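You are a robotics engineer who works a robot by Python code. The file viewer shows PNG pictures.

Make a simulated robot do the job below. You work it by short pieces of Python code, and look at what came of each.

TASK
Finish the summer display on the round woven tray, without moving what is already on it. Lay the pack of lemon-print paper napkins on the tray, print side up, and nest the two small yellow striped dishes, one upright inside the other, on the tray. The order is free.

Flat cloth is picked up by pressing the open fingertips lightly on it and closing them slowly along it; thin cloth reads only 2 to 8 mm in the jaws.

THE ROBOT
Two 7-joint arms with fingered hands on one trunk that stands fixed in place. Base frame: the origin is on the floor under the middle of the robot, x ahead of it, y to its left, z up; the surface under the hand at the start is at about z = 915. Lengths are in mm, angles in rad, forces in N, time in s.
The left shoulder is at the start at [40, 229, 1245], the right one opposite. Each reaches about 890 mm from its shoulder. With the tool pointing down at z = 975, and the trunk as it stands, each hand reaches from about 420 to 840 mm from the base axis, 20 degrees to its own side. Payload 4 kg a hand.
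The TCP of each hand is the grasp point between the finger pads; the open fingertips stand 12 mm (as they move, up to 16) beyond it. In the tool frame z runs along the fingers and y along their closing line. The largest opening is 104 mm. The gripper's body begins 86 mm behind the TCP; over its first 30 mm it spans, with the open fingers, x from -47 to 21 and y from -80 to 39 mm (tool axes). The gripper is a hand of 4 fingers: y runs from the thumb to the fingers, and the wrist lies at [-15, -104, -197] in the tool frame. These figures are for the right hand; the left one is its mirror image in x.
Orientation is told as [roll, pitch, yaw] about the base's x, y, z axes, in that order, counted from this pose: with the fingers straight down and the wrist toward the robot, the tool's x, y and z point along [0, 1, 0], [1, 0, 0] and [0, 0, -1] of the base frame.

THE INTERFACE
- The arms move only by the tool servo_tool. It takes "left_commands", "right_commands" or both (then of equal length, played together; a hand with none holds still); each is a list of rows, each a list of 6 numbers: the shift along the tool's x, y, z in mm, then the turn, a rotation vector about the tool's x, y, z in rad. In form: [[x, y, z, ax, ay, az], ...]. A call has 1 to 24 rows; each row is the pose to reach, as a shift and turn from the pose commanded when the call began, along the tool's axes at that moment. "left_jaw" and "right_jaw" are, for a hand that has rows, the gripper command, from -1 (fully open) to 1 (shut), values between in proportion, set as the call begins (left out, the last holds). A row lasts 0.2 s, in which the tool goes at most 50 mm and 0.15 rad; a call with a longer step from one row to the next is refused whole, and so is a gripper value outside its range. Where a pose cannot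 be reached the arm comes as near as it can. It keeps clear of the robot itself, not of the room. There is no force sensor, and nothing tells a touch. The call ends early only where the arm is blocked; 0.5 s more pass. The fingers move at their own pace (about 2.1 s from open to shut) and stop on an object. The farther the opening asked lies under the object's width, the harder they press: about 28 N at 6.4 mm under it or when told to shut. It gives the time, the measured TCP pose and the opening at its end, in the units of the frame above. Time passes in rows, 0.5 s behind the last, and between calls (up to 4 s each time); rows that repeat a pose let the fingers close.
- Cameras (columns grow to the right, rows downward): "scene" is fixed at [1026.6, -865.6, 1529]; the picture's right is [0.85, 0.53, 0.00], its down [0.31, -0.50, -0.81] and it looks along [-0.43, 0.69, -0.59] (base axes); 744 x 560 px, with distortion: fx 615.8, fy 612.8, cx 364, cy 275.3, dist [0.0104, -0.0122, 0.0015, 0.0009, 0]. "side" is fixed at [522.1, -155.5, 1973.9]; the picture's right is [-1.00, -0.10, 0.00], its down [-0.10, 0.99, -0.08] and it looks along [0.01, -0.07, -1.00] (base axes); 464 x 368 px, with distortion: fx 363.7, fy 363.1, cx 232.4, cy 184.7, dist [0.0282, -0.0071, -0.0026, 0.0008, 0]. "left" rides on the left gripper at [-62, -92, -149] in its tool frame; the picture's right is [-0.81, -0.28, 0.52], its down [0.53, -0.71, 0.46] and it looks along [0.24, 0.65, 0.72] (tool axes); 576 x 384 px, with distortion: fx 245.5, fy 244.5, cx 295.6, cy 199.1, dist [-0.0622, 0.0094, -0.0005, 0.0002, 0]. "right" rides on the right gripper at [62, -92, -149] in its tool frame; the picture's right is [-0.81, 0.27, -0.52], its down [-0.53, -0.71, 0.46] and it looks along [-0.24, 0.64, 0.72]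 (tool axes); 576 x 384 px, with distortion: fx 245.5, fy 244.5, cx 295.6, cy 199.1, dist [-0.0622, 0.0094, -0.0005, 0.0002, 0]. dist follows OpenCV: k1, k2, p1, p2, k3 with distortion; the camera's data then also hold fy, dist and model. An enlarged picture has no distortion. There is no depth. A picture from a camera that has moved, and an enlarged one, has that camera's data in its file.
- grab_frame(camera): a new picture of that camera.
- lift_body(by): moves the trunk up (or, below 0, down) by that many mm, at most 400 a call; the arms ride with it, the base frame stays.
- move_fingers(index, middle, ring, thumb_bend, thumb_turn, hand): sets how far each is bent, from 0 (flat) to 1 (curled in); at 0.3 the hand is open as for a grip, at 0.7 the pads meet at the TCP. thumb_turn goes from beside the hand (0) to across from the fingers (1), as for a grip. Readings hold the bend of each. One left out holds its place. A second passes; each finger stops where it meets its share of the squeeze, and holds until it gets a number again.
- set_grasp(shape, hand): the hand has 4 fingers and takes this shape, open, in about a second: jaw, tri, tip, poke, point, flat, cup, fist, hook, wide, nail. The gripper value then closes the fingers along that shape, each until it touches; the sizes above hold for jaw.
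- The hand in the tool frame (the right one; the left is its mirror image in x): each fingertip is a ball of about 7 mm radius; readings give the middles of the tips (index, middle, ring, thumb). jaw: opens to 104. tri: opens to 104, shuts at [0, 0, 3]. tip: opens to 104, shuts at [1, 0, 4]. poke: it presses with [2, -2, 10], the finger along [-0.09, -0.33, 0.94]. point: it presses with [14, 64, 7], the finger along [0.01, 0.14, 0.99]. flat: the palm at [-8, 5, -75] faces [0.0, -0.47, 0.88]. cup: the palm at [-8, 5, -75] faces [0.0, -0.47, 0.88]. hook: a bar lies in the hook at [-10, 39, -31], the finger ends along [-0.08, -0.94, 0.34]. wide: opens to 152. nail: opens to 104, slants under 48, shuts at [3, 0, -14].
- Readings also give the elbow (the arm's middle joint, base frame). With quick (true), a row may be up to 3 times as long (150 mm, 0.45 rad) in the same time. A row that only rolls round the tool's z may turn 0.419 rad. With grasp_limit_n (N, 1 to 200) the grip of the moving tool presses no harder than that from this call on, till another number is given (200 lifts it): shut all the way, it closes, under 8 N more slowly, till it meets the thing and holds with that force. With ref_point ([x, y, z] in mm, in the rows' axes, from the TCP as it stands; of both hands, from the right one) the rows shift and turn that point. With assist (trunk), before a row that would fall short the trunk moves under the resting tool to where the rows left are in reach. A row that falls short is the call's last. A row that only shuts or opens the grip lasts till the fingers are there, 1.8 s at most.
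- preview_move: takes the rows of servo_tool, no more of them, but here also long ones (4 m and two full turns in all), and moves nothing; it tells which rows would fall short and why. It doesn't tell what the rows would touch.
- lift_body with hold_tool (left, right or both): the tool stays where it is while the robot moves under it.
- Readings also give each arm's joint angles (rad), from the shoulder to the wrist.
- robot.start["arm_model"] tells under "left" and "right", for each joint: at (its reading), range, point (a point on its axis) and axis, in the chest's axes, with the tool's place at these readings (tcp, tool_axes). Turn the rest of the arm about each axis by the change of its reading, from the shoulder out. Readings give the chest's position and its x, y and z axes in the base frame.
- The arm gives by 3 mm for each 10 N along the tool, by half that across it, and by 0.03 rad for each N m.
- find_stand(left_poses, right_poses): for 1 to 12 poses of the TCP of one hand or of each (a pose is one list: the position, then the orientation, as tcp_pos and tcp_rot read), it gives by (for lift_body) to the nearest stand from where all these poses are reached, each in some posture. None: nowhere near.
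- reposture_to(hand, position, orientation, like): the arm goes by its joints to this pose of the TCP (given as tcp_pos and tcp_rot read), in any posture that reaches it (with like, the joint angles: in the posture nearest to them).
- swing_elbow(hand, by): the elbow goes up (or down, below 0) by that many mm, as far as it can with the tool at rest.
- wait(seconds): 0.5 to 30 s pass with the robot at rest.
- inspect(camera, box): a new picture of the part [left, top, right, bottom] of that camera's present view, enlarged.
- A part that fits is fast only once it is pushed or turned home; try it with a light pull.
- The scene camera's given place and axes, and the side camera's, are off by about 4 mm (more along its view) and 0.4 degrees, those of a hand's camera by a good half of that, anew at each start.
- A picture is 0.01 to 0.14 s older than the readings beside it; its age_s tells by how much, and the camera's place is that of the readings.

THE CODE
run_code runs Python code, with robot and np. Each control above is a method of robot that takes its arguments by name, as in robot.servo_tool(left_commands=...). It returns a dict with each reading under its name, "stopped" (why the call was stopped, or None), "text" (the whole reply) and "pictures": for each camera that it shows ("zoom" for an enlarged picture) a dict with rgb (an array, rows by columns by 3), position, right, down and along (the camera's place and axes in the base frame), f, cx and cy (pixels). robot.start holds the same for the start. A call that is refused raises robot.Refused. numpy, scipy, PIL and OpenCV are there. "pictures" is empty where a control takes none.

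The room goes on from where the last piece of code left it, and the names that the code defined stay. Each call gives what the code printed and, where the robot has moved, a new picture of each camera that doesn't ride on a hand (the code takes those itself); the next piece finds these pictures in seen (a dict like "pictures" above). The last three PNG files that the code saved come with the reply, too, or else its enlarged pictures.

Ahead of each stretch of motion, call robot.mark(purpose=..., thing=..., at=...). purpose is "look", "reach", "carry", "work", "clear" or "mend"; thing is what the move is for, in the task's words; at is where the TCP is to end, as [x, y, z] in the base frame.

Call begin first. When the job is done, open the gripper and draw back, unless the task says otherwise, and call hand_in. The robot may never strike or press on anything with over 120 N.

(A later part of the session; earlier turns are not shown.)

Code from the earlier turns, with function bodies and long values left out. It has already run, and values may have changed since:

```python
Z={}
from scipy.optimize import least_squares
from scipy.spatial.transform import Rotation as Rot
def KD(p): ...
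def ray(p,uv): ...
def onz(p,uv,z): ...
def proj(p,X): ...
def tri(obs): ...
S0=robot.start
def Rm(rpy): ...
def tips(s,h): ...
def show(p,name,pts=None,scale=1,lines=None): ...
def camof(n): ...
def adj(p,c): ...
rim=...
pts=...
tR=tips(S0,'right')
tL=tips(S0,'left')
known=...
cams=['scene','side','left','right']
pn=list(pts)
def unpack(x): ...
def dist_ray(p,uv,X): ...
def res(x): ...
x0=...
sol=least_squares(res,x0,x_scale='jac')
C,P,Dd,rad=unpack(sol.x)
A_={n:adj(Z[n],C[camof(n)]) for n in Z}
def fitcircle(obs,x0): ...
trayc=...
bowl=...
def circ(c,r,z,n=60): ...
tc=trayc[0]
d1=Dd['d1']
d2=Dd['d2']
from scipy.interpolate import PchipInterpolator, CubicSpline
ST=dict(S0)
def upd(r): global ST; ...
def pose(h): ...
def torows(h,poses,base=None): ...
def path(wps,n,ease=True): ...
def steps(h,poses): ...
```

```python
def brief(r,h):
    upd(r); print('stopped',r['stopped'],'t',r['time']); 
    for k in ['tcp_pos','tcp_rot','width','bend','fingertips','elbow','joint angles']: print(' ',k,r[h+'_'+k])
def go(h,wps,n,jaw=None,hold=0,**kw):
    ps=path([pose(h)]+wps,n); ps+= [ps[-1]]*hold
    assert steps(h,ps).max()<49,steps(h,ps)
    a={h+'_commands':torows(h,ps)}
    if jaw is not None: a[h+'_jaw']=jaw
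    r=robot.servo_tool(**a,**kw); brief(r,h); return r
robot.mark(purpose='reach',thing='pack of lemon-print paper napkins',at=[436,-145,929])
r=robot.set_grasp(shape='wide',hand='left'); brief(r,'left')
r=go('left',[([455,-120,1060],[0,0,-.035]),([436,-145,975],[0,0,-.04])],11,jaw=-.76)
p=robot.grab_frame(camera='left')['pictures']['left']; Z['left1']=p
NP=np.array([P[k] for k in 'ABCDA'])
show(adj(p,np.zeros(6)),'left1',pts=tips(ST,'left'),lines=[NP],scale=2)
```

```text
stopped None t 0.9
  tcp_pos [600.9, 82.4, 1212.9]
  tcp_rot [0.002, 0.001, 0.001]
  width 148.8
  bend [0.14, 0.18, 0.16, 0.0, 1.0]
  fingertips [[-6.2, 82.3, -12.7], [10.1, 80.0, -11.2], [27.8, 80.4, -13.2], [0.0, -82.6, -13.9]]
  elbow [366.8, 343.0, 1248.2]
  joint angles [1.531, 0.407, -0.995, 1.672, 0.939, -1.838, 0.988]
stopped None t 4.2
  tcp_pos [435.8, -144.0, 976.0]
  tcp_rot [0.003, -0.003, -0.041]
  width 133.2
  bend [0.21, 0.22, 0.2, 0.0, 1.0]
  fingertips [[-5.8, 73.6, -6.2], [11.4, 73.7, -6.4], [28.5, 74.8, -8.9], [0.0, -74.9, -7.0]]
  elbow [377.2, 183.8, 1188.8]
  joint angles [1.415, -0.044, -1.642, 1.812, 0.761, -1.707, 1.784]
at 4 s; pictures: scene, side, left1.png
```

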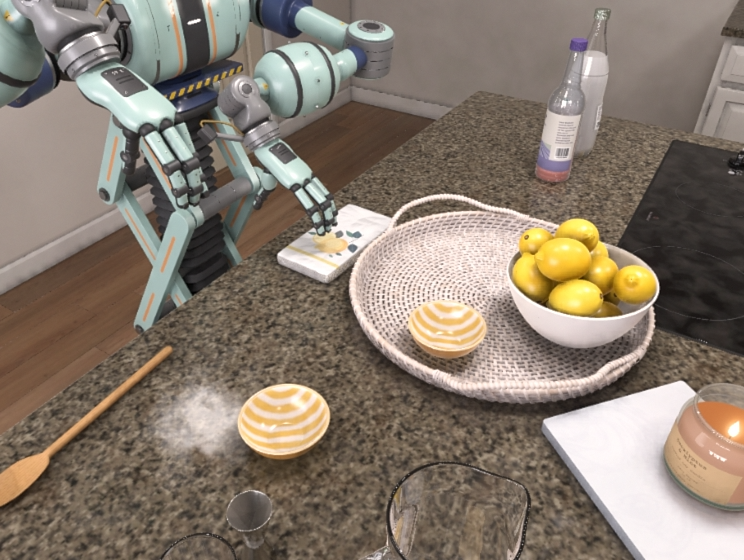

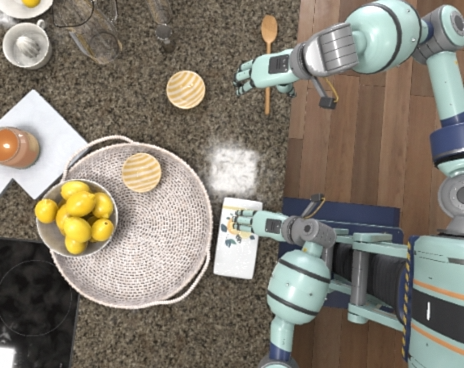

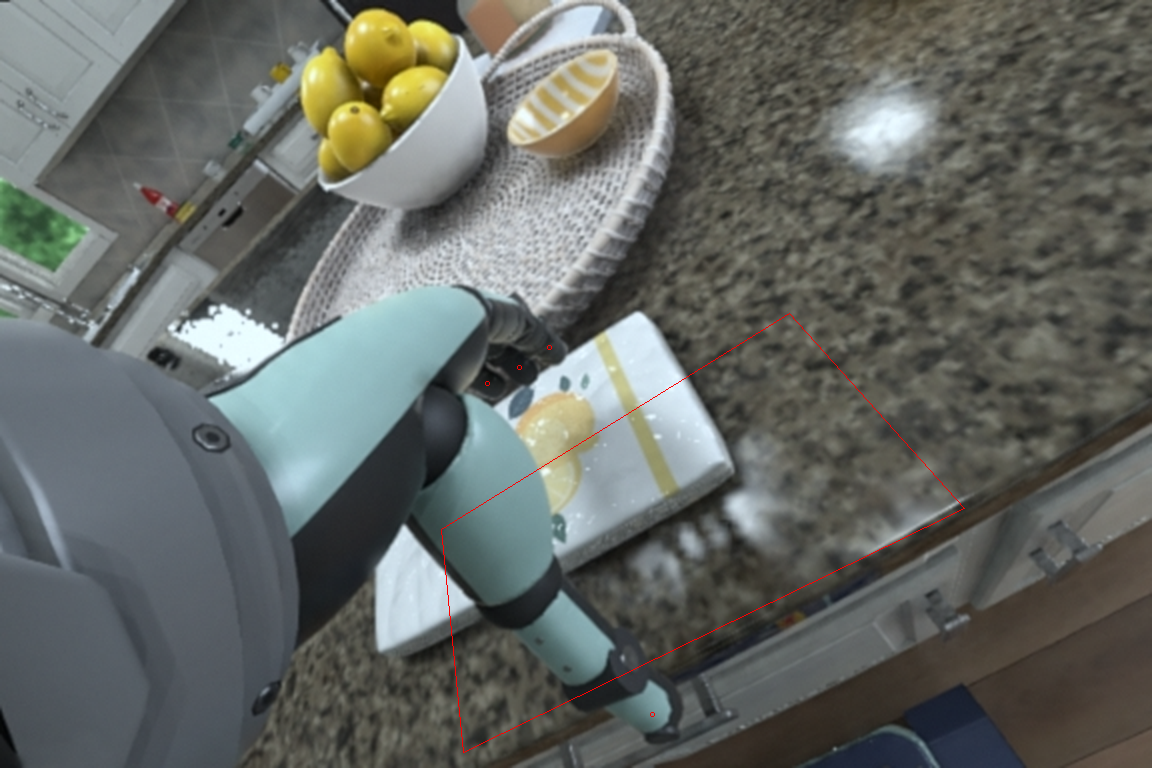

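```python
def zoom(name,cam,box,**kw):
    Z[name]=robot.inspect(camera=cam,box=box)['pictures']['zoom']
    A_[name]=adj(Z[name],C[cam] if cam in('scene','side') else np.zeros(6))
    show(A_[name],name,**kw); return A_[name]
zoom('s_nap2','scene',[260,185,420,305])
zoom('t_nap2','side',[180,188,300,288])
zoom('s_all','scene',[220,260,520,480],lines=[circ(d1,55,d1[2]),circ(d2,55,d2[2])])
print(ST['chest position'],ST['trunk travel left (down, up)'])
```

```text
[16.1, -0.5, 1245.4] [-450.0, 57.0]
at 4 s; pictures: s_nap2.png, t_nap2.png, s_all.png
```

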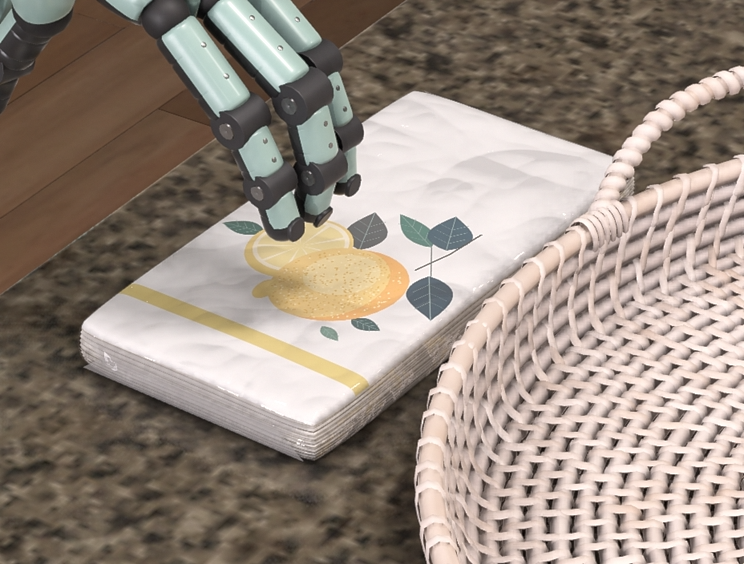

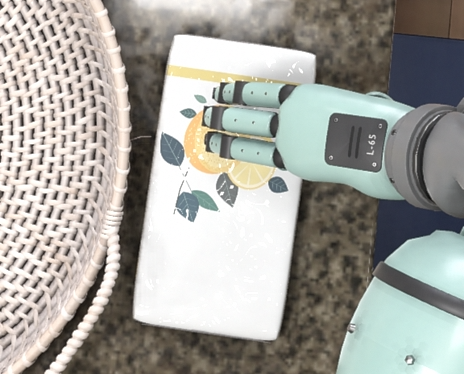

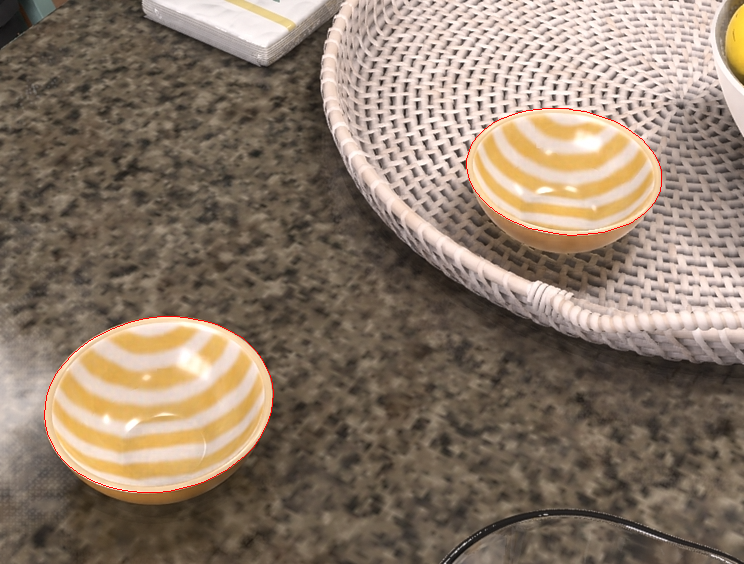

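```python
L1=Z['left1']
h2=lambda u,v:(u/2-.25,v/2-.25)
obs={'A':[(A_['s_nap2'],(315,425)),(A_['t_nap2'],(174,35)),(L1,h2(640,311))],
'B':[(A_['s_nap2'],(81,323)),(A_['t_nap2'],(316,54)),(L1,h2(731,462))],
'C':[(A_['s_nap2'],(416,91)),(A_['t_nap2'],(277,340)),(L1,h2(378,651))],
'D':[(A_['t_nap2'],(133,319))]}
N={}
for k,o in obs.items():
    if len(o)>1: print(k,tri(o))
    print('   ',[onz(p,uv,935) for p,uv in o]); N[k]=np.mean([onz(p,uv,935) for p,uv in o],axis=0)
print(N, np.mean(list(N.values()),axis=0))
print('rim outer',[onz(A_['t_nap2'],uv,952) for uv in [(103,0),(119,50),(129,100),(131,140),(126,190),(122,220)]])
print('handle',[onz(A_['t_nap2'],uv,970) for uv in [(120,240),(112,285),(88,330),(58,370)]])
print('tips',tips(ST,'left'),proj(A_['t_nap2'],tips(ST,'left')),proj(A_['s_nap2'],tips(ST,'left')))
zoom('l_gap','left',[200,100,400,260])
zoom('t_gap','side',[190,190,260,280])
```

```text
A (array([ 548.7, -193.6,  932. ]), [0.7, 1.3, 1.1])
    [array([ 550.3, -195.9,  935. ]), array([ 549.5, -194.4,  935. ]), array([ 544.1, -193.3,  935. ])]
B (array([ 439.4, -190. ,  934.3]), [1.6, 0.9, 1.8])
    [array([ 439.9, -188.6,  935. ]), array([ 440.3, -190.3,  935. ]), array([ 437.3, -190.9,  935. ])]
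C (array([450.7,  25.5, 933.6]), [1.2, 1.1, 2.1])
    [array([450.6,  25.4, 935. ]), array([450.3,  26.2, 935. ]), array([450. ,  20.9, 935. ])]
    [array([559.5,  21.1, 935. ])]
{'A': array([ 548. , -194.5,  935. ]), 'B': array([ 439.1, -190. ,  935. ]), 'C': array([450.3,  24.2, 935. ]), 'D': array([559.5,  21.1, 935. ])} [499.2 -84.8 935. ]
rim outer [array([ 604.8, -214.9,  952. ]), array([ 589. , -178.7,  952. ]), array([ 577.9, -142.2,  952. ]), array([ 573.4, -112.7,  952. ]), array([573.4, -75.5, 952. ]), array([574.2, -53.1, 952. ])]
handle [array([573.3, -40.4, 970. ]), array([575.8,  -7.6, 970. ]), array([589.9,  26.1, 970. ]), array([608.7,  56.6, 970. ])]
tips [[ 509.1 -152.8  982.4]
 [ 509.9 -135.6  982.7]
 [ 511.7 -118.6  985.2]
 [ 360.9 -141.   982.8]] [[222.3  94.8]
 [218.9 118.3]
 [214.3 141.7]
 [424.3 130.7]] [[284.4 223.8]
 [313.1 202.7]
 [343.  177.6]
 [-13.5 101.1]]
at 4 s; pictures: l_gap.png, t_gap.png
```

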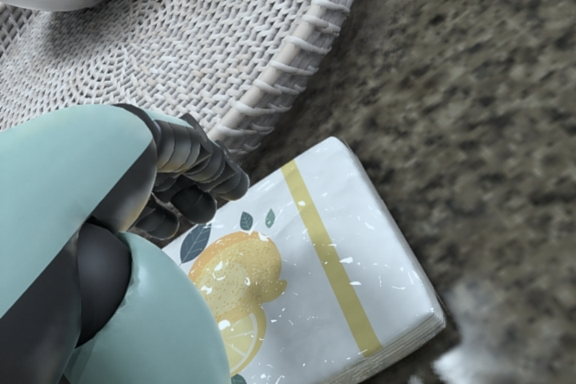

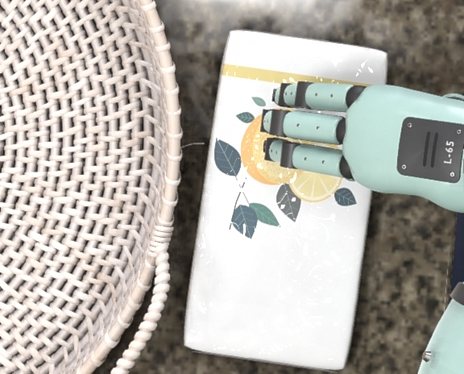

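```python
def in_tool(p,uv,s,h,xt):
    M=Rm(s[h+'_tcp_rot']); o,d=ray(p,uv); o=M.T@(o-np.array(s[h+'_tcp_pos'])); d=M.T@d
    return o+d*(xt-o[0])/d[0]
print('jaw open')
for n,uv,xt in [('iPIP',(461,309),-15),('iDIP',(485,402),-14),('itip',(509,455),-6),('mPIP',(559,284),3),('mDIP',(554,391),3)]:
    print(n,in_tool(A_['s_lh'],uv,S0,'left',xt))
print('wide 133')
for n,uv,xt in [('iPIP',(226,130),-15),('iDIP',(257,194),-14),('itip',(283,224),-6),('mPIP',(291,105),3),('mDIP',(309,180),3)]:
    print(n,in_tool(A_['s_nap2'],uv,ST,'left',xt))
zoom('s_f','scene',[280,165,370,250],pts=tips(ST,'left'),scale=1.3)
zoom('t_f','side',[200,200,262,250],pts=tips(ST,'left'),scale=2)
r=robot.grab_frame(camera='right')
zoom('r_gap','right',[0,60,140,200],scale=1.5)
```

```text
jaw open
iPIP [-15.   43.1 -34.9]
iDIP [-14.   52.3 -11.5]
itip [-6.  57.7  4.1]
mPIP [  3.   63.  -40.2]
mDIP [  3.   65.1 -12.1]
wide 133
iPIP [-15.   56.7 -44.1]
iDIP [-14.   68.4 -21.2]
itip [-6.  73.2 -6.1]
mPIP [  3.   72.2 -50.7]
mDIP [  3.   78.9 -22.1]
at 4 s; pictures: s_f.png, t_f.png, r_gap.png
```

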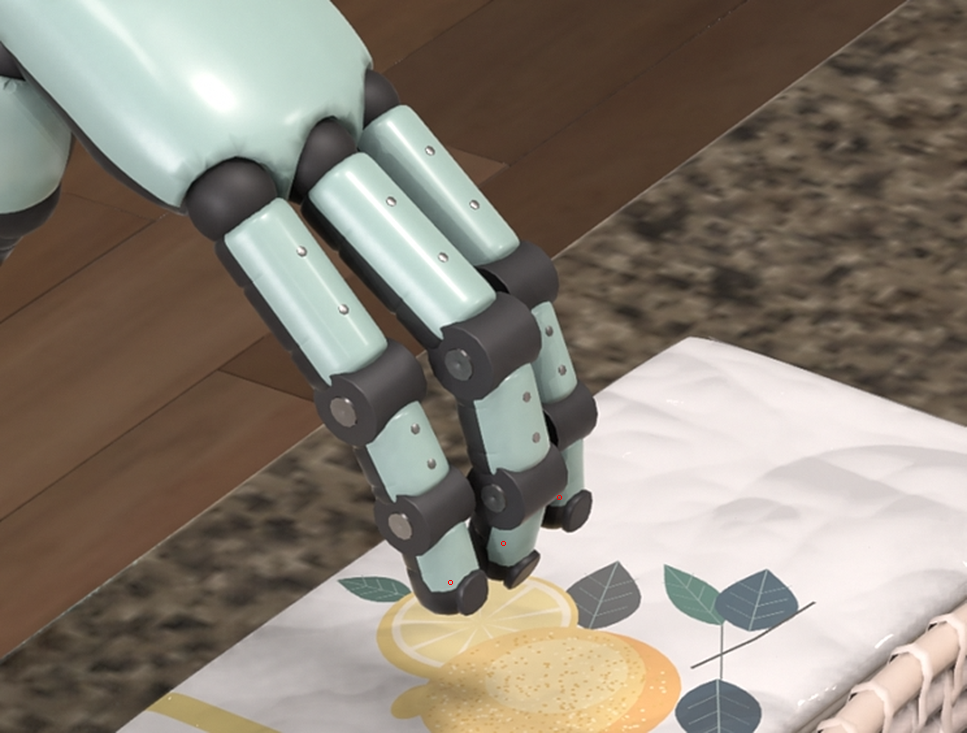

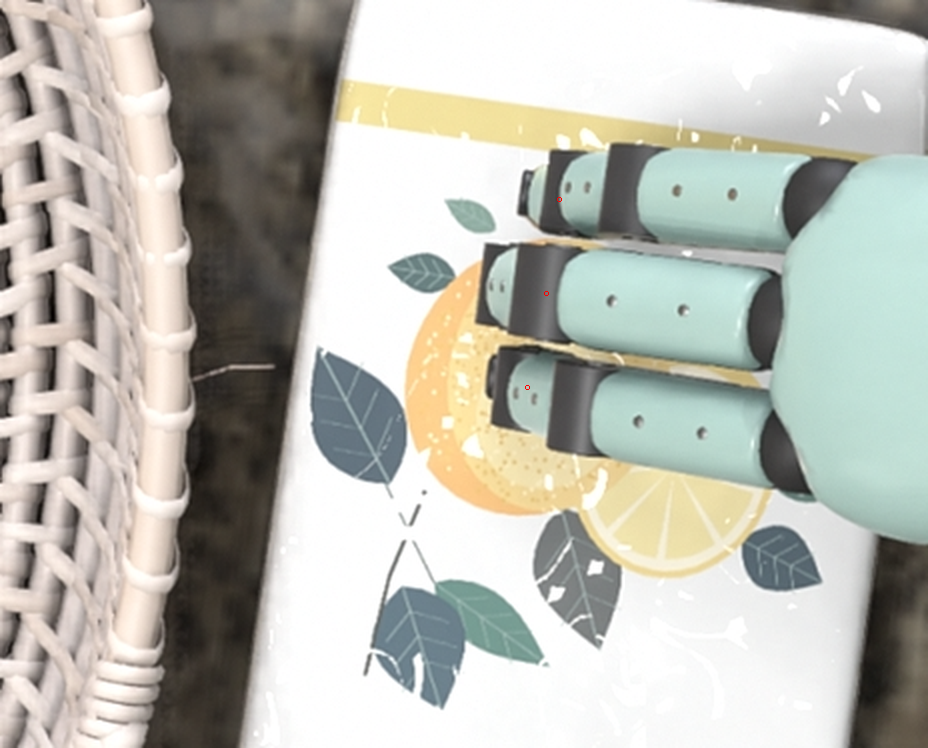

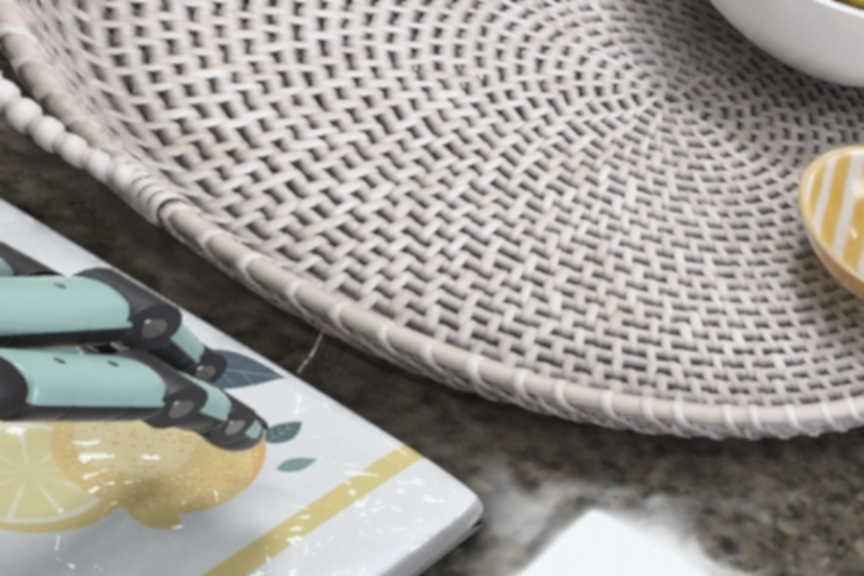

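```python
print('binding',tri([(A_['t_f'],h2(127,680)),(A_['s_nap2'],(603,220)),(A_['r_gap'],(148/1.5,195/1.5))]))
pe=np.array([onz(A_['t_f'],h2(*uv),930) for uv in [(354,0),(335,120),(290,380),(262,590),(241,745)]])
re=np.array([onz(A_['t_f'],h2(*uv),953) for uv in [(151,0),(174,140),(186,290),(189,380),(183,530),(165,620)]])
print(pe,re)
fp=np.polyfit(pe[:,1],pe[:,0],1); fr=np.polyfit(re[:,1],re[:,0],2)
print('slope %.3f'%fp[0])
for y in range(-160,-70,10): print(y,round(np.polyval(fp,y),1),round(np.polyval(fr,y),1),round(np.polyval(fr,y)-np.polyval(fp,y),1))
print('near side',[onz(A_['t_gap'],uv,930) for uv in [(369,230),(355,320)]])
```

```text
binding (array([582.7, -54.6, 956.4]), [3.2, 3.3, 0.6])
[[ 551.4 -186.9  930. ]
 [ 552.7 -163.7  930. ]
 [ 556.5 -113.6  930. ]
 [ 557.9  -73.5  930. ]
 [ 559.   -44.1  930. ]] [[ 588.6 -182.6  953. ]
 [ 581.7 -156.9  953. ]
 [ 576.7 -129.3  953. ]
 [ 574.5 -112.7  953. ]
 [ 572.8  -84.9  953. ]
 [ 574.5  -68.1  953. ]]
slope 0.055
-160 553.1 582.3 29.2
-150 553.7 580.0 26.4
-140 554.2 578.1 23.9
-130 554.7 576.5 21.7
-120 555.3 575.2 19.9
-110 555.8 574.3 18.5
-100 556.4 573.7 17.3
-90 556.9 573.5 16.5
-80 557.5 573.5 16.1
near side [array([441.6, -67.8, 930. ]), array([445.6,  -6.5, 930. ])]
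at 4 s; pictures: none, as the robot has not moved
```

```python
robot.mark(purpose='reach',thing='pack of lemon-print paper napkins',at=[493,-140,926])
r=go('left',[([480,-141,972],[0,0,-.055]),([492,-140,957],[0,0,-.055])],4,jaw=-.632)
print(tips(ST,'left'))
zoom('t_f2','side',[190,190,252,240],pts=tips(ST,'left'),scale=2)
zoom('s_f2','scene',[290,190,400,290],pts=tips(ST,'left'),scale=1.3)
zoom('r_gap2','right',[0,80,120,190],scale=1.5)
```

```text
stopped None t 5.6
  tcp_pos [489.2, -141.3, 955.2]
  tcp_rot [0.001, -0.004, -0.056]
  width 124.3
  bend [0.25, 0.25, 0.23, 0.0, 1.0]
  fingertips [[-6.0, 69.0, -3.1], [11.2, 69.5, -1.8], [27.0, 70.3, -6.0], [-0.3, -69.2, -4.2]]
  elbow [378.9, 197.8, 1182.9]
  joint angles [1.389, -0.01, -1.651, 1.665, 0.723, -1.564, 1.658]
[[ 557.7 -151.2  958.6]
 [ 559.2 -134.   957.3]
 [ 560.9 -118.3  961.5]
 [ 420.1 -137.7  959.1]]
at 6 s; pictures: scene, side, t_f2.png, s_f2.png, r_gap2.png
```

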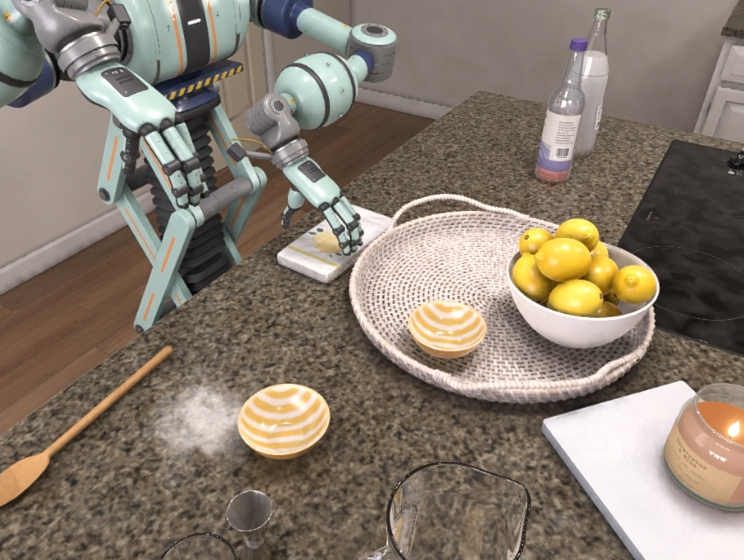

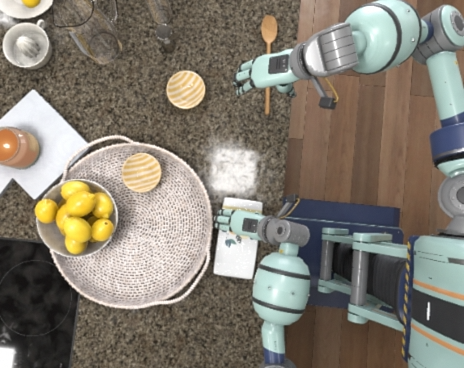

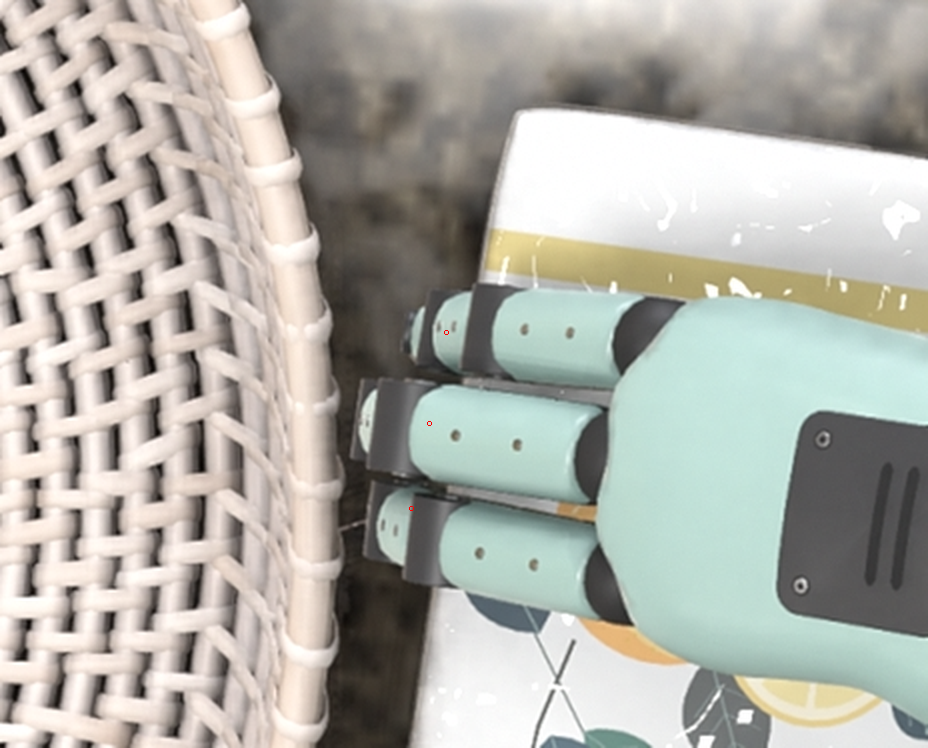

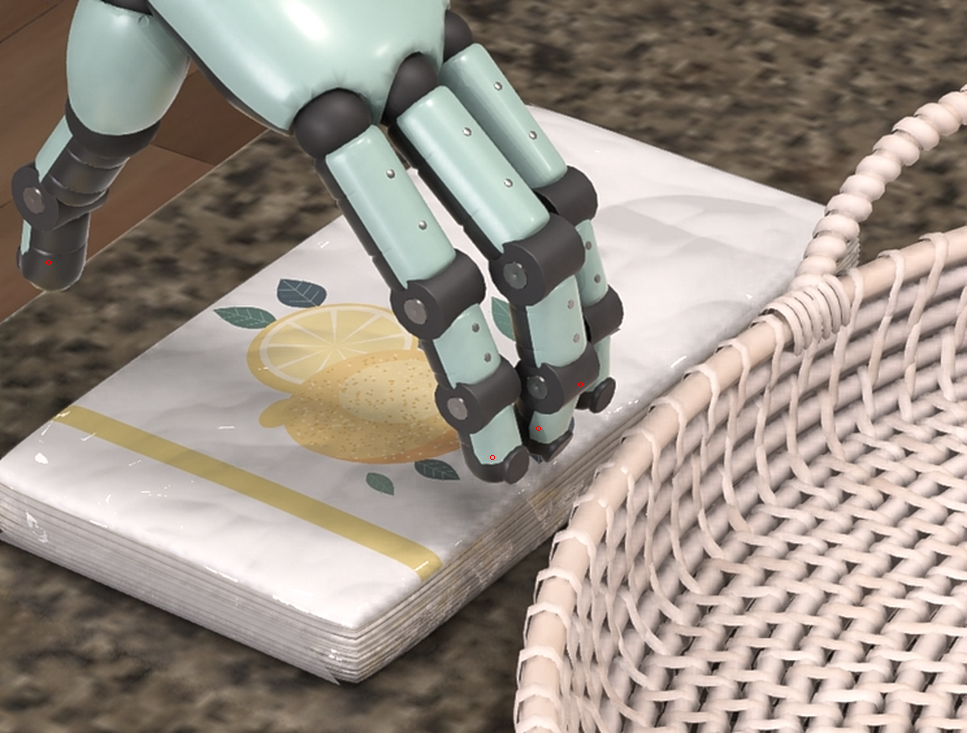

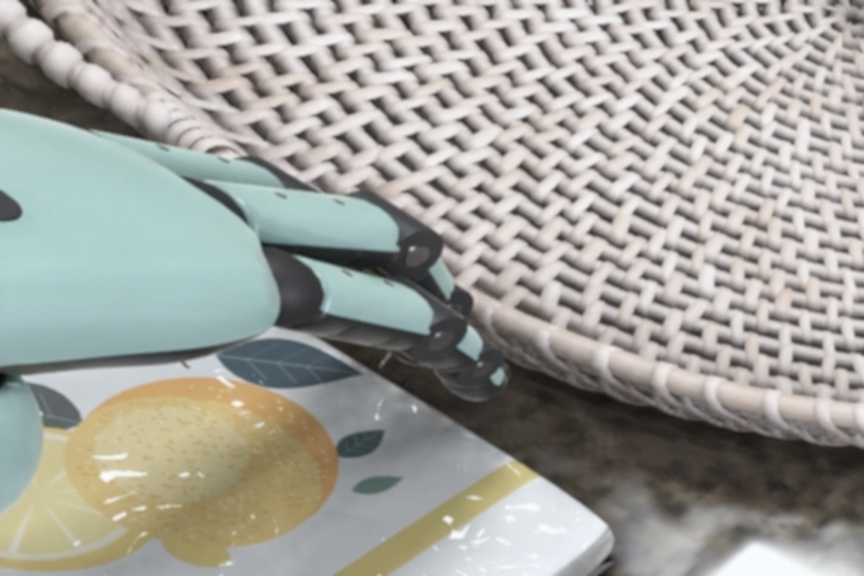

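```python
r=robot.grab_frame(camera='left'); print(r['text'])
zoom('t_f3','side',[190,190,252,240],pts=tips(ST,'left'),scale=2)
```

```text
taken
at 6 s; pictures: t_f3.png
```

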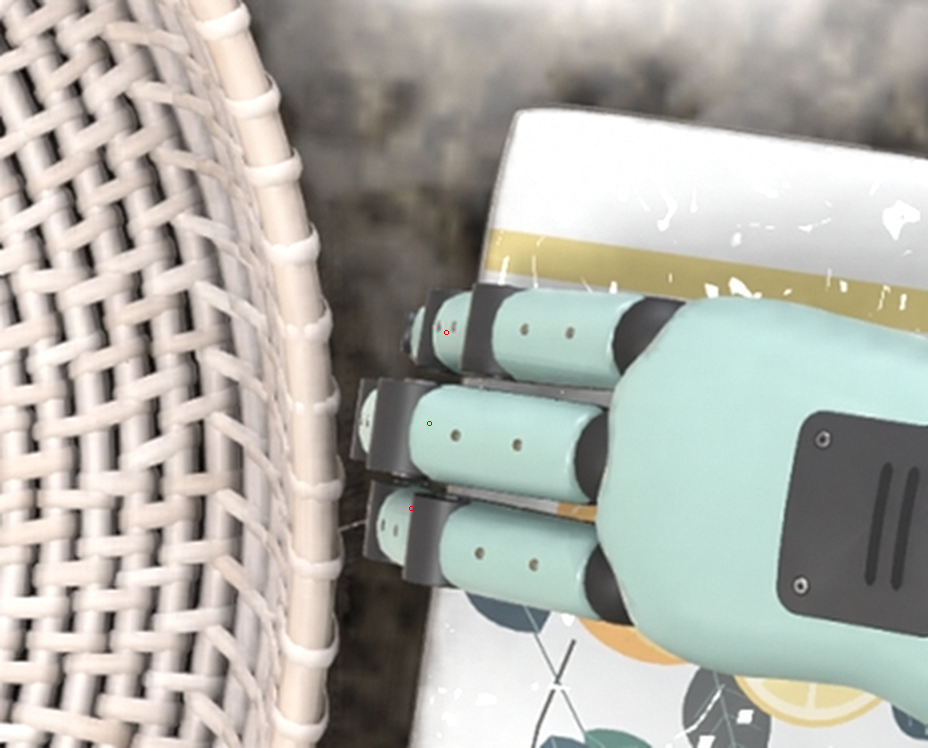

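```python
def rel(h,ds,jaw=None,**kw):
    p,rr=pose(h); a={h+'_commands':torows(h,[(p+np.array(d),rr) for d in ds])}
    if jaw is not None: a[h+'_jaw']=jaw
    r=robot.servo_tool(**a,**kw); brief(r,h); return r
r=rel('left',[(1.2,-1.5,-7),(2.2,-2.5,-14),(2.7,-2.5,-20),(2.8,-2.5,-25),(2.8,-2.5,-29.5)])
print(tips(ST,'left'))
zoom('t_f4','side',[190,190,252,240],pts=tips(ST,'left'),scale=2)
zoom('s_f4','scene',[270,190,400,295],pts=tips(ST,'left'),scale=1.3)
zoom('l_f4','left',[200,120,400,384],scale=2)
```

```text
stopped None t 7.0
  tcp_pos [493.0, -142.5, 926.5]
  tcp_rot [0.001, -0.004, -0.056]
  width 124.3
  bend [0.25, 0.25, 0.23, 0.0, 1.0]
  fingertips [[-6.0, 69.0, -3.1], [11.2, 69.5, -1.8], [27.0, 70.3, -6.0], [0.2, -70.3, -3.6]]
  elbow [374.6, 190.6, 1169.3]
  joint angles [1.36, -0.021, -1.695, 1.623, 0.689, -1.515, 1.67]
[[ 561.5 -152.4  929.9]
 [ 563.  -135.2  928.6]
 [ 564.7 -119.5  932.8]
 [ 422.8 -138.4  929.8]]
at 7 s; pictures: scene, side, t_f4.png, s_f4.png, l_f4.png
```

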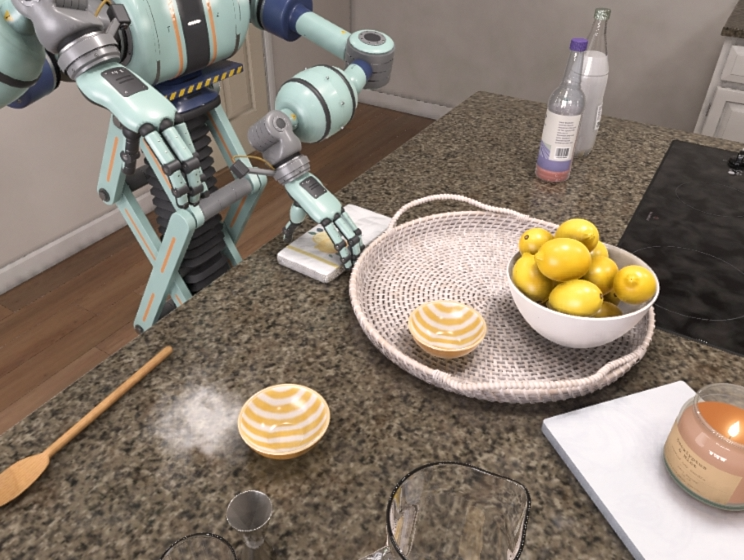

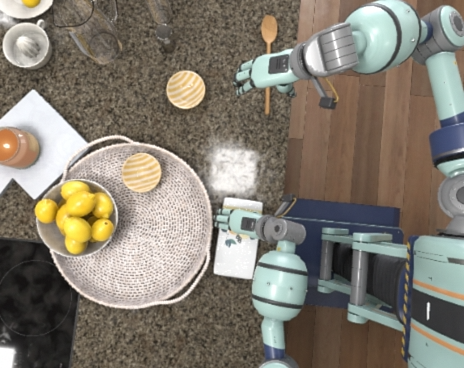

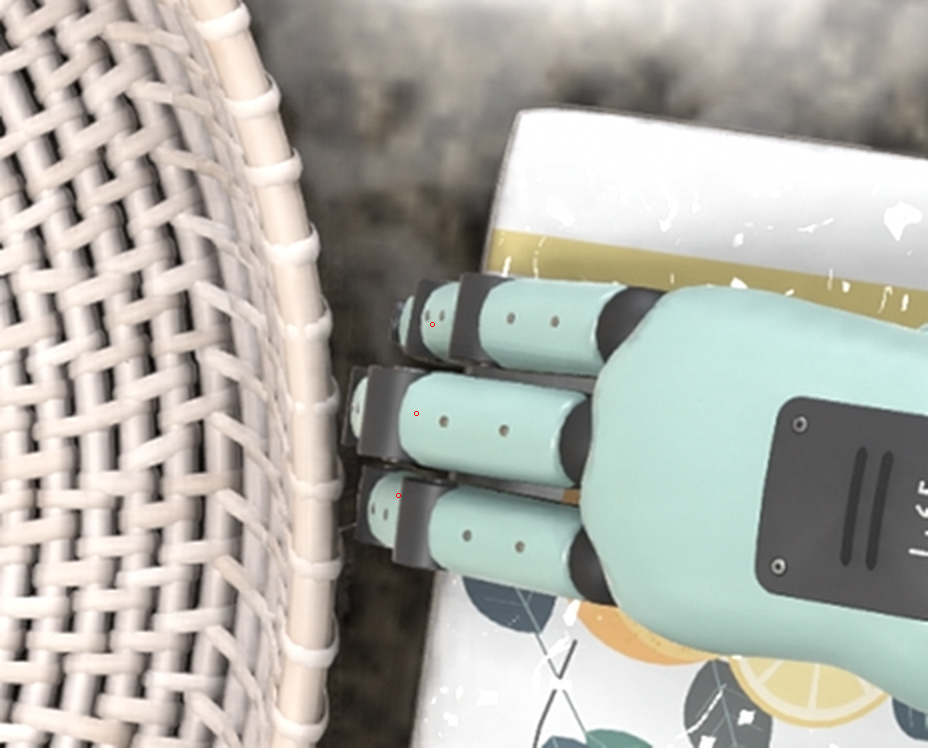

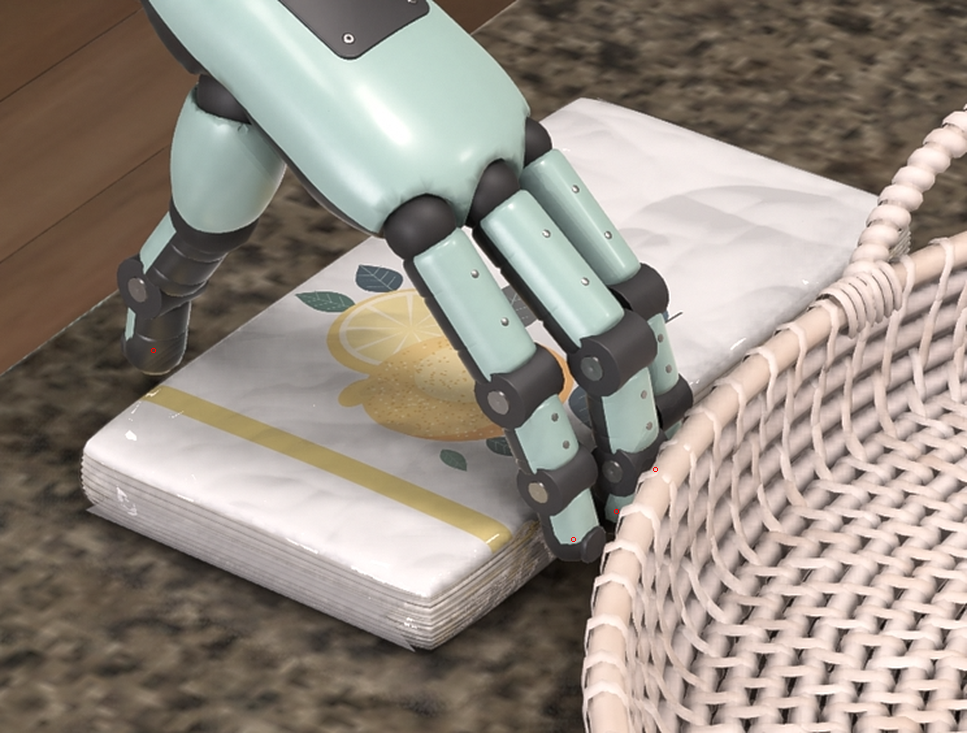

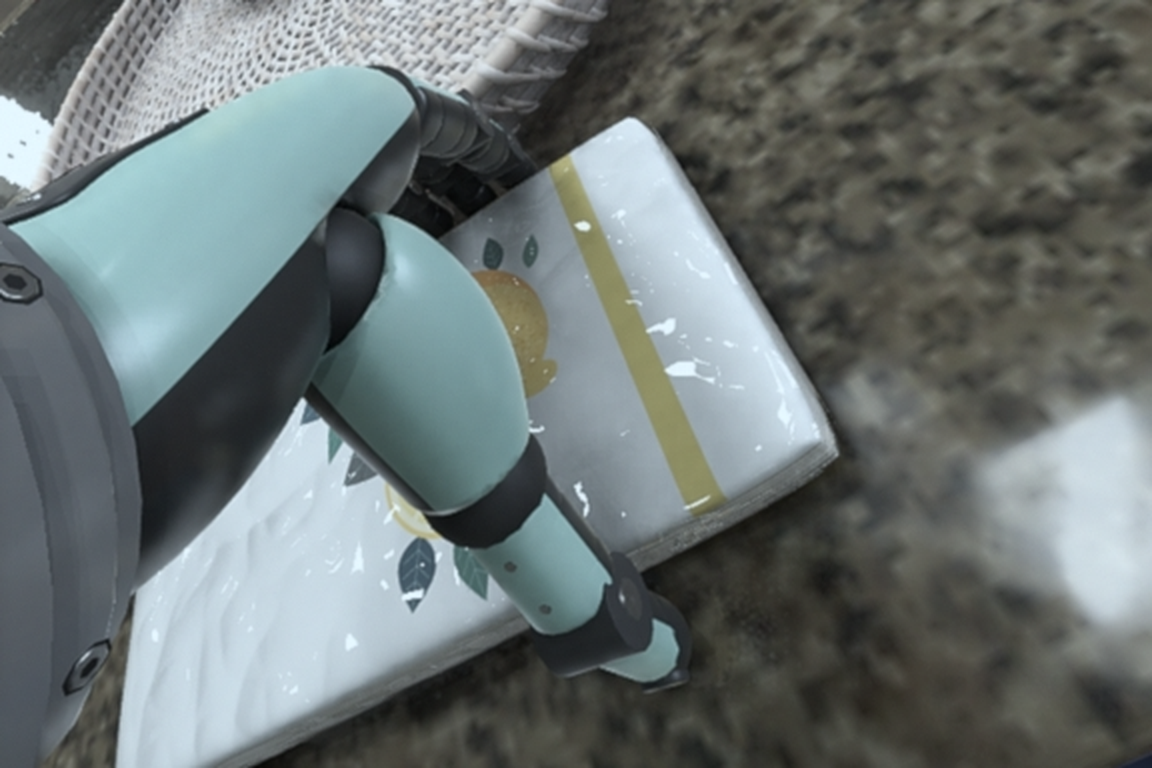

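```python
r=rel('left',[(-1,0,-1.5),(-1,0,-1.5),(-1,0,-1.5)],jaw=1,grasp_limit_n=20)
print(r['text'][:300]); print(tips(ST,'left'))
zoom('s_f5','scene',[270,190,400,295],pts=tips(ST,'left'),scale=1.3)
zoom('l_f5','left',[200,120,400,384],scale=2)
```

```text
stopped None t 8.1
  tcp_pos [493.5, -144.6, 924.3]
  tcp_rot [-0.001, -0.004, -0.056]
  width 116.9
  bend [0.28, 0.28, 0.27, 0.38, 0.97]
  fingertips [[-5.5, 64.4, -0.4], [10.5, 62.8, 2.0], [27.5, 64.0, -1.0], [-1.8, -61.7, -0.3]]
  elbow [376.0, 192.3, 1167.0]
  joint angles [1.358, -0.021, -1.696, 1.621, 0.688, -1.511, 1.67]
time: 8.1
left_tcp_pos: [493.5, -144.6, 924.3]
left_tcp_rot: [-0.001, -0.004, -0.056]
left_width: 116.9
left_shape: wide
left_bend: [0.28, 0.28, 0.27, 0.38, 0.97]
left_fingertips: [[-5.5, 64.4, -0.4], [10.5, 62.8, 2.0], [27.5, 64.0, -1.0], [-1.8, -61.7, -0.3]]
left_joint angles: [1.358, -0.021, -1.6
[[ 557.5 -153.7  925. ]
 [ 556.8 -137.6  922.5]
 [ 558.9 -120.7  925.5]
 [ 431.8 -142.9  924.4]]
at 8 s; pictures: scene, side, s_f5.png, l_f5.png
```

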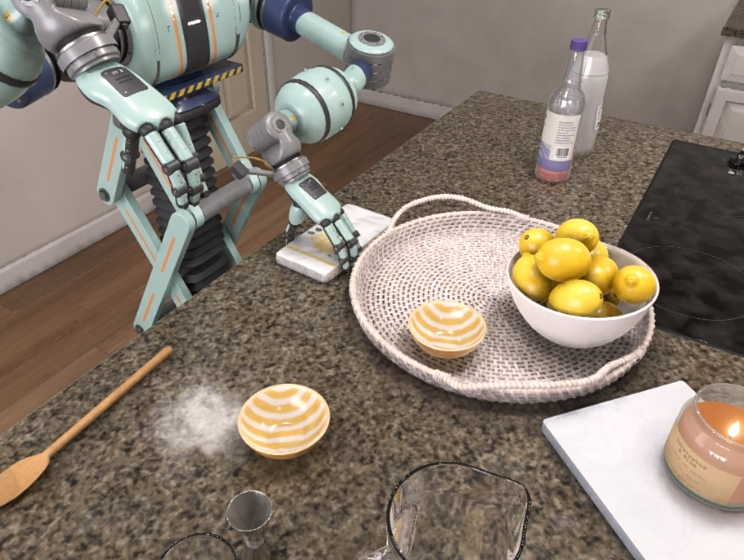

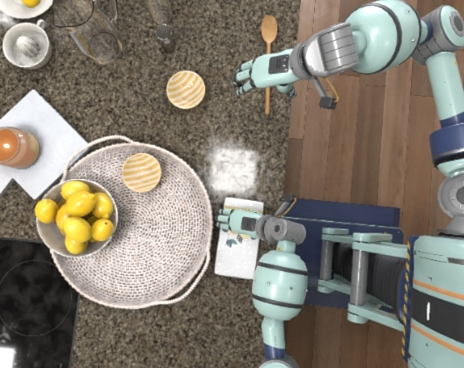

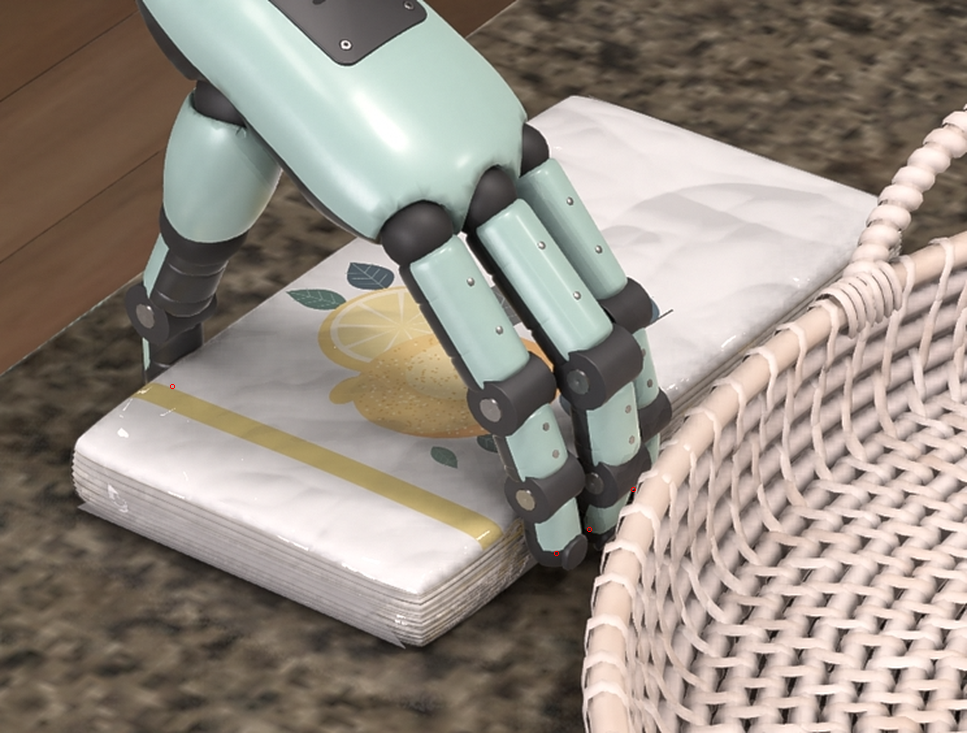

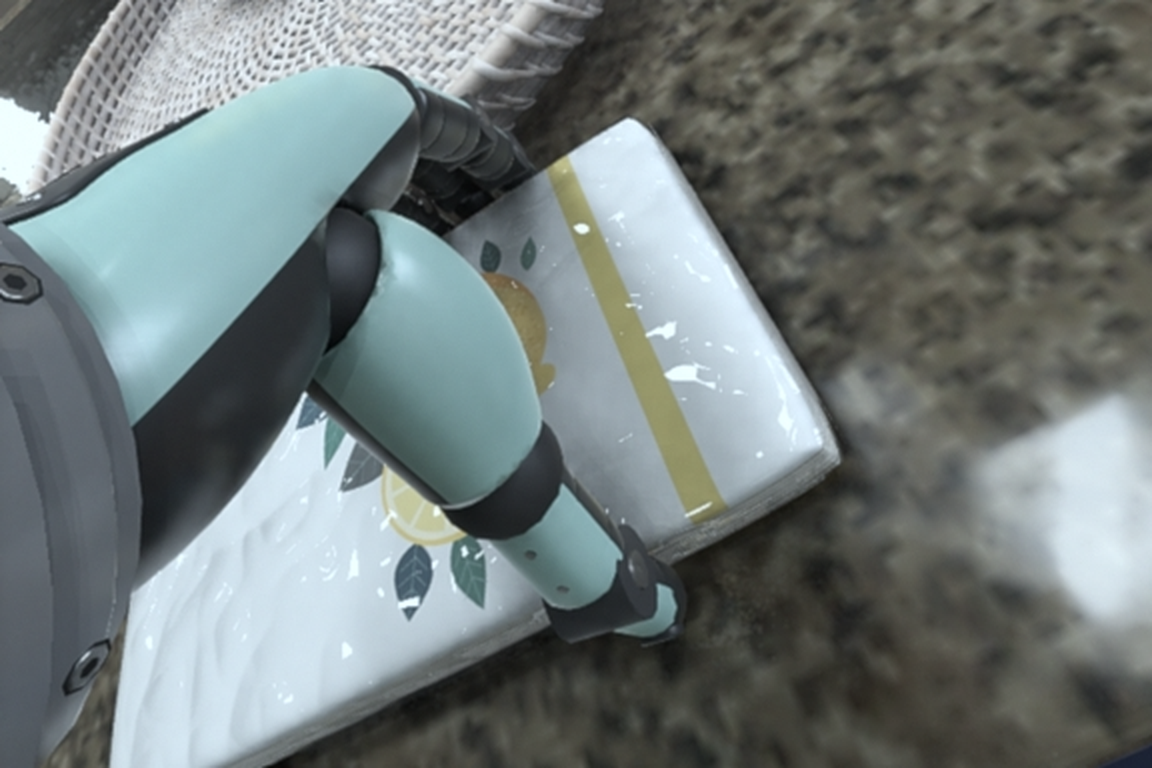

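```python
robot.mark(purpose='carry',thing='pack of lemon-print paper napkins',at=[690,-105,934])
Gs=dict(ST)
r=go('left',[([488,-144,945],[0,0,-.056]),([490,-143,985],[0,0,-.056]),([510,-139,1030],[0,0,-.08])],7)
zoom('s_f6','scene',[260,115,420,260],scale=1.3)
zoom('l_f6','left',[200,120,400,384],scale=2)
```

```text
stopped None t 10.0
  tcp_pos [510.7, -139.6, 1030.4]
  tcp_rot [-0.004, 0.006, -0.077]
  width 116.0
  bend [0.29, 0.28, 0.28, 0.38, 0.97]
  fingertips [[-5.7, 64.0, -1.9], [10.8, 63.0, 0.4], [26.3, 63.5, -1.9], [-0.2, -61.9, 0.1]]
  elbow [381.7, 199.5, 1228.5]
  joint angles [1.524, 0.009, -1.552, 1.656, 0.871, -1.585, 1.559]
at 10 s; pictures: scene, side, s_f6.png, l_f6.png
```

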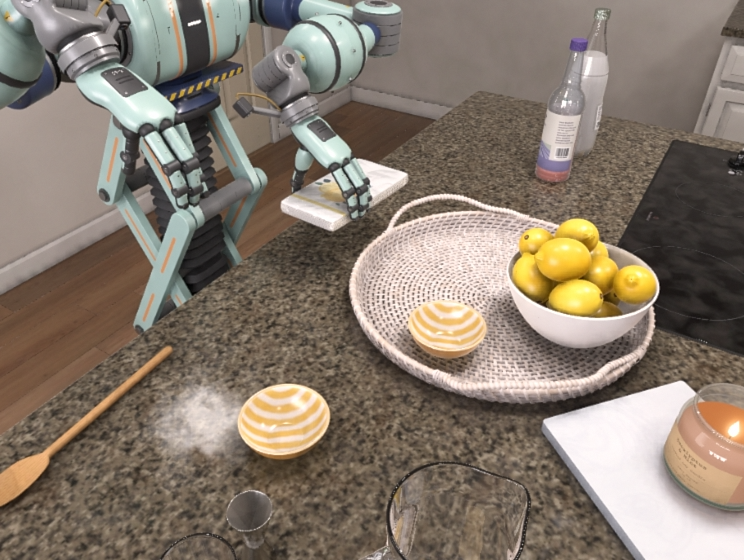

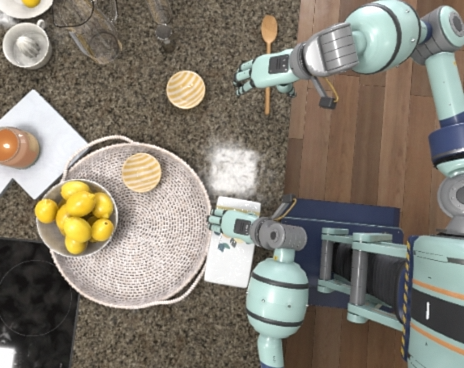

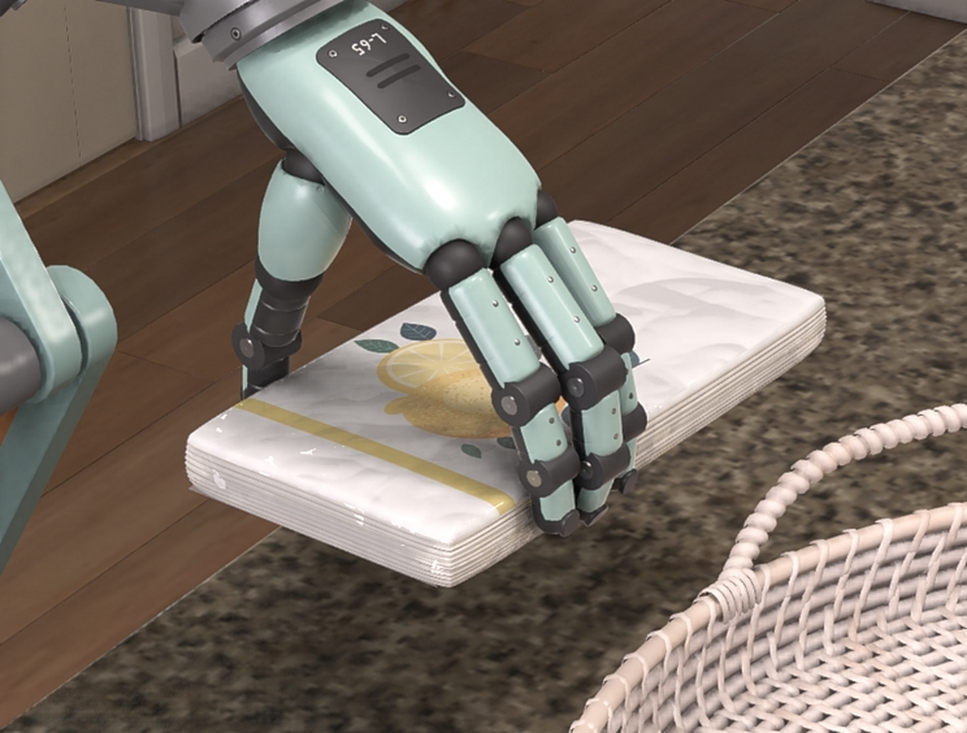

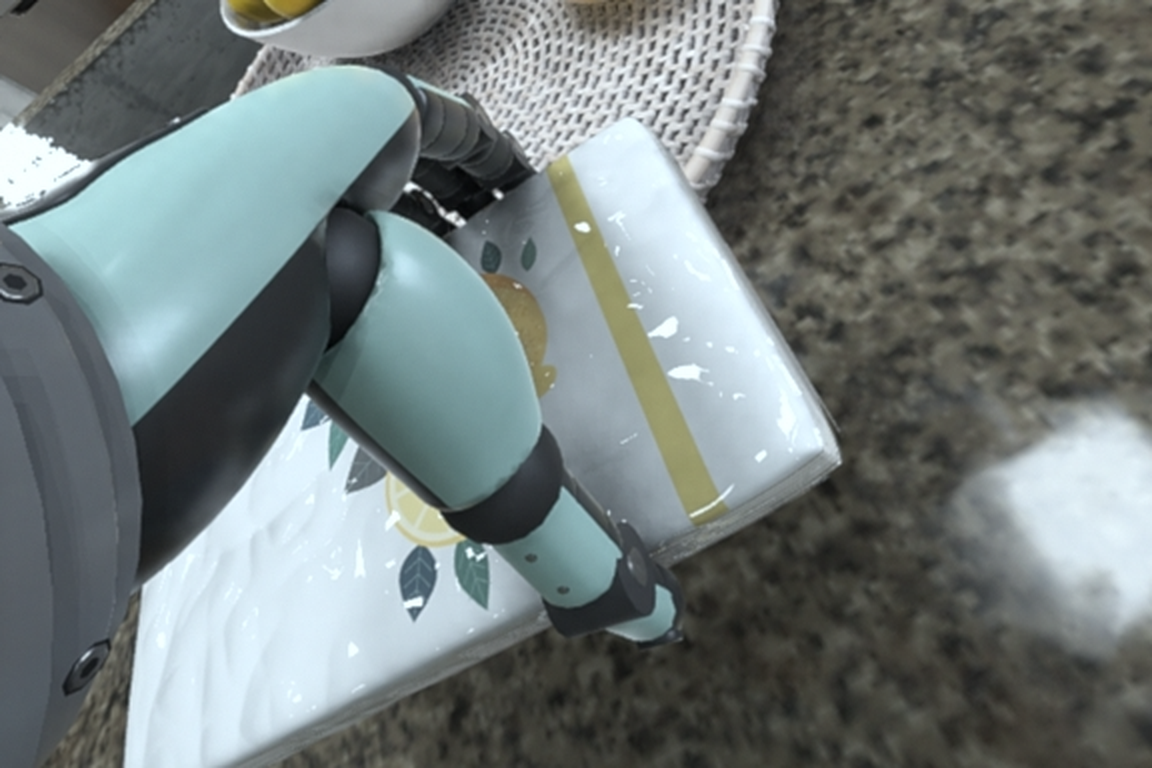

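```python
robot.mark(purpose='carry',thing='pack of lemon-print paper napkins',at=[694,-107,935])
r=go('left',[([600,-124,1040],[0,0,-.24]),([683,-109,1020],[0,0,-.41]),([694,-107,985],[0,0,-.43]),([694,-107,953],[0,0,-.43])],10)
zoom('s_f7','scene',[340,190,560,360],scale=1.3)
zoom('t_f7','side',[90,160,230,310],scale=2)
zoom('r_f7','right',[0,0,200,140],scale=2)
```

```text
stopped None t 12.6
  tcp_pos [693.6, -104.3, 953.1]
  tcp_rot [0.001, 0.007, -0.435]
  width 115.0
  bend [0.28, 0.28, 0.28, 0.38, 0.97]
  fingertips [[-6.0, 63.4, -0.9], [11.0, 63.7, 1.6], [26.9, 63.0, -1.6], [-0.2, -61.9, 0.1]]
  elbow [377.6, 187.9, 1184.1]
  joint angles [1.393, -0.031, -1.518, 0.899, 1.025, -0.948, 0.627]
at 13 s; pictures: scene, side, s_f7.png, t_f7.png, r_f7.png
```

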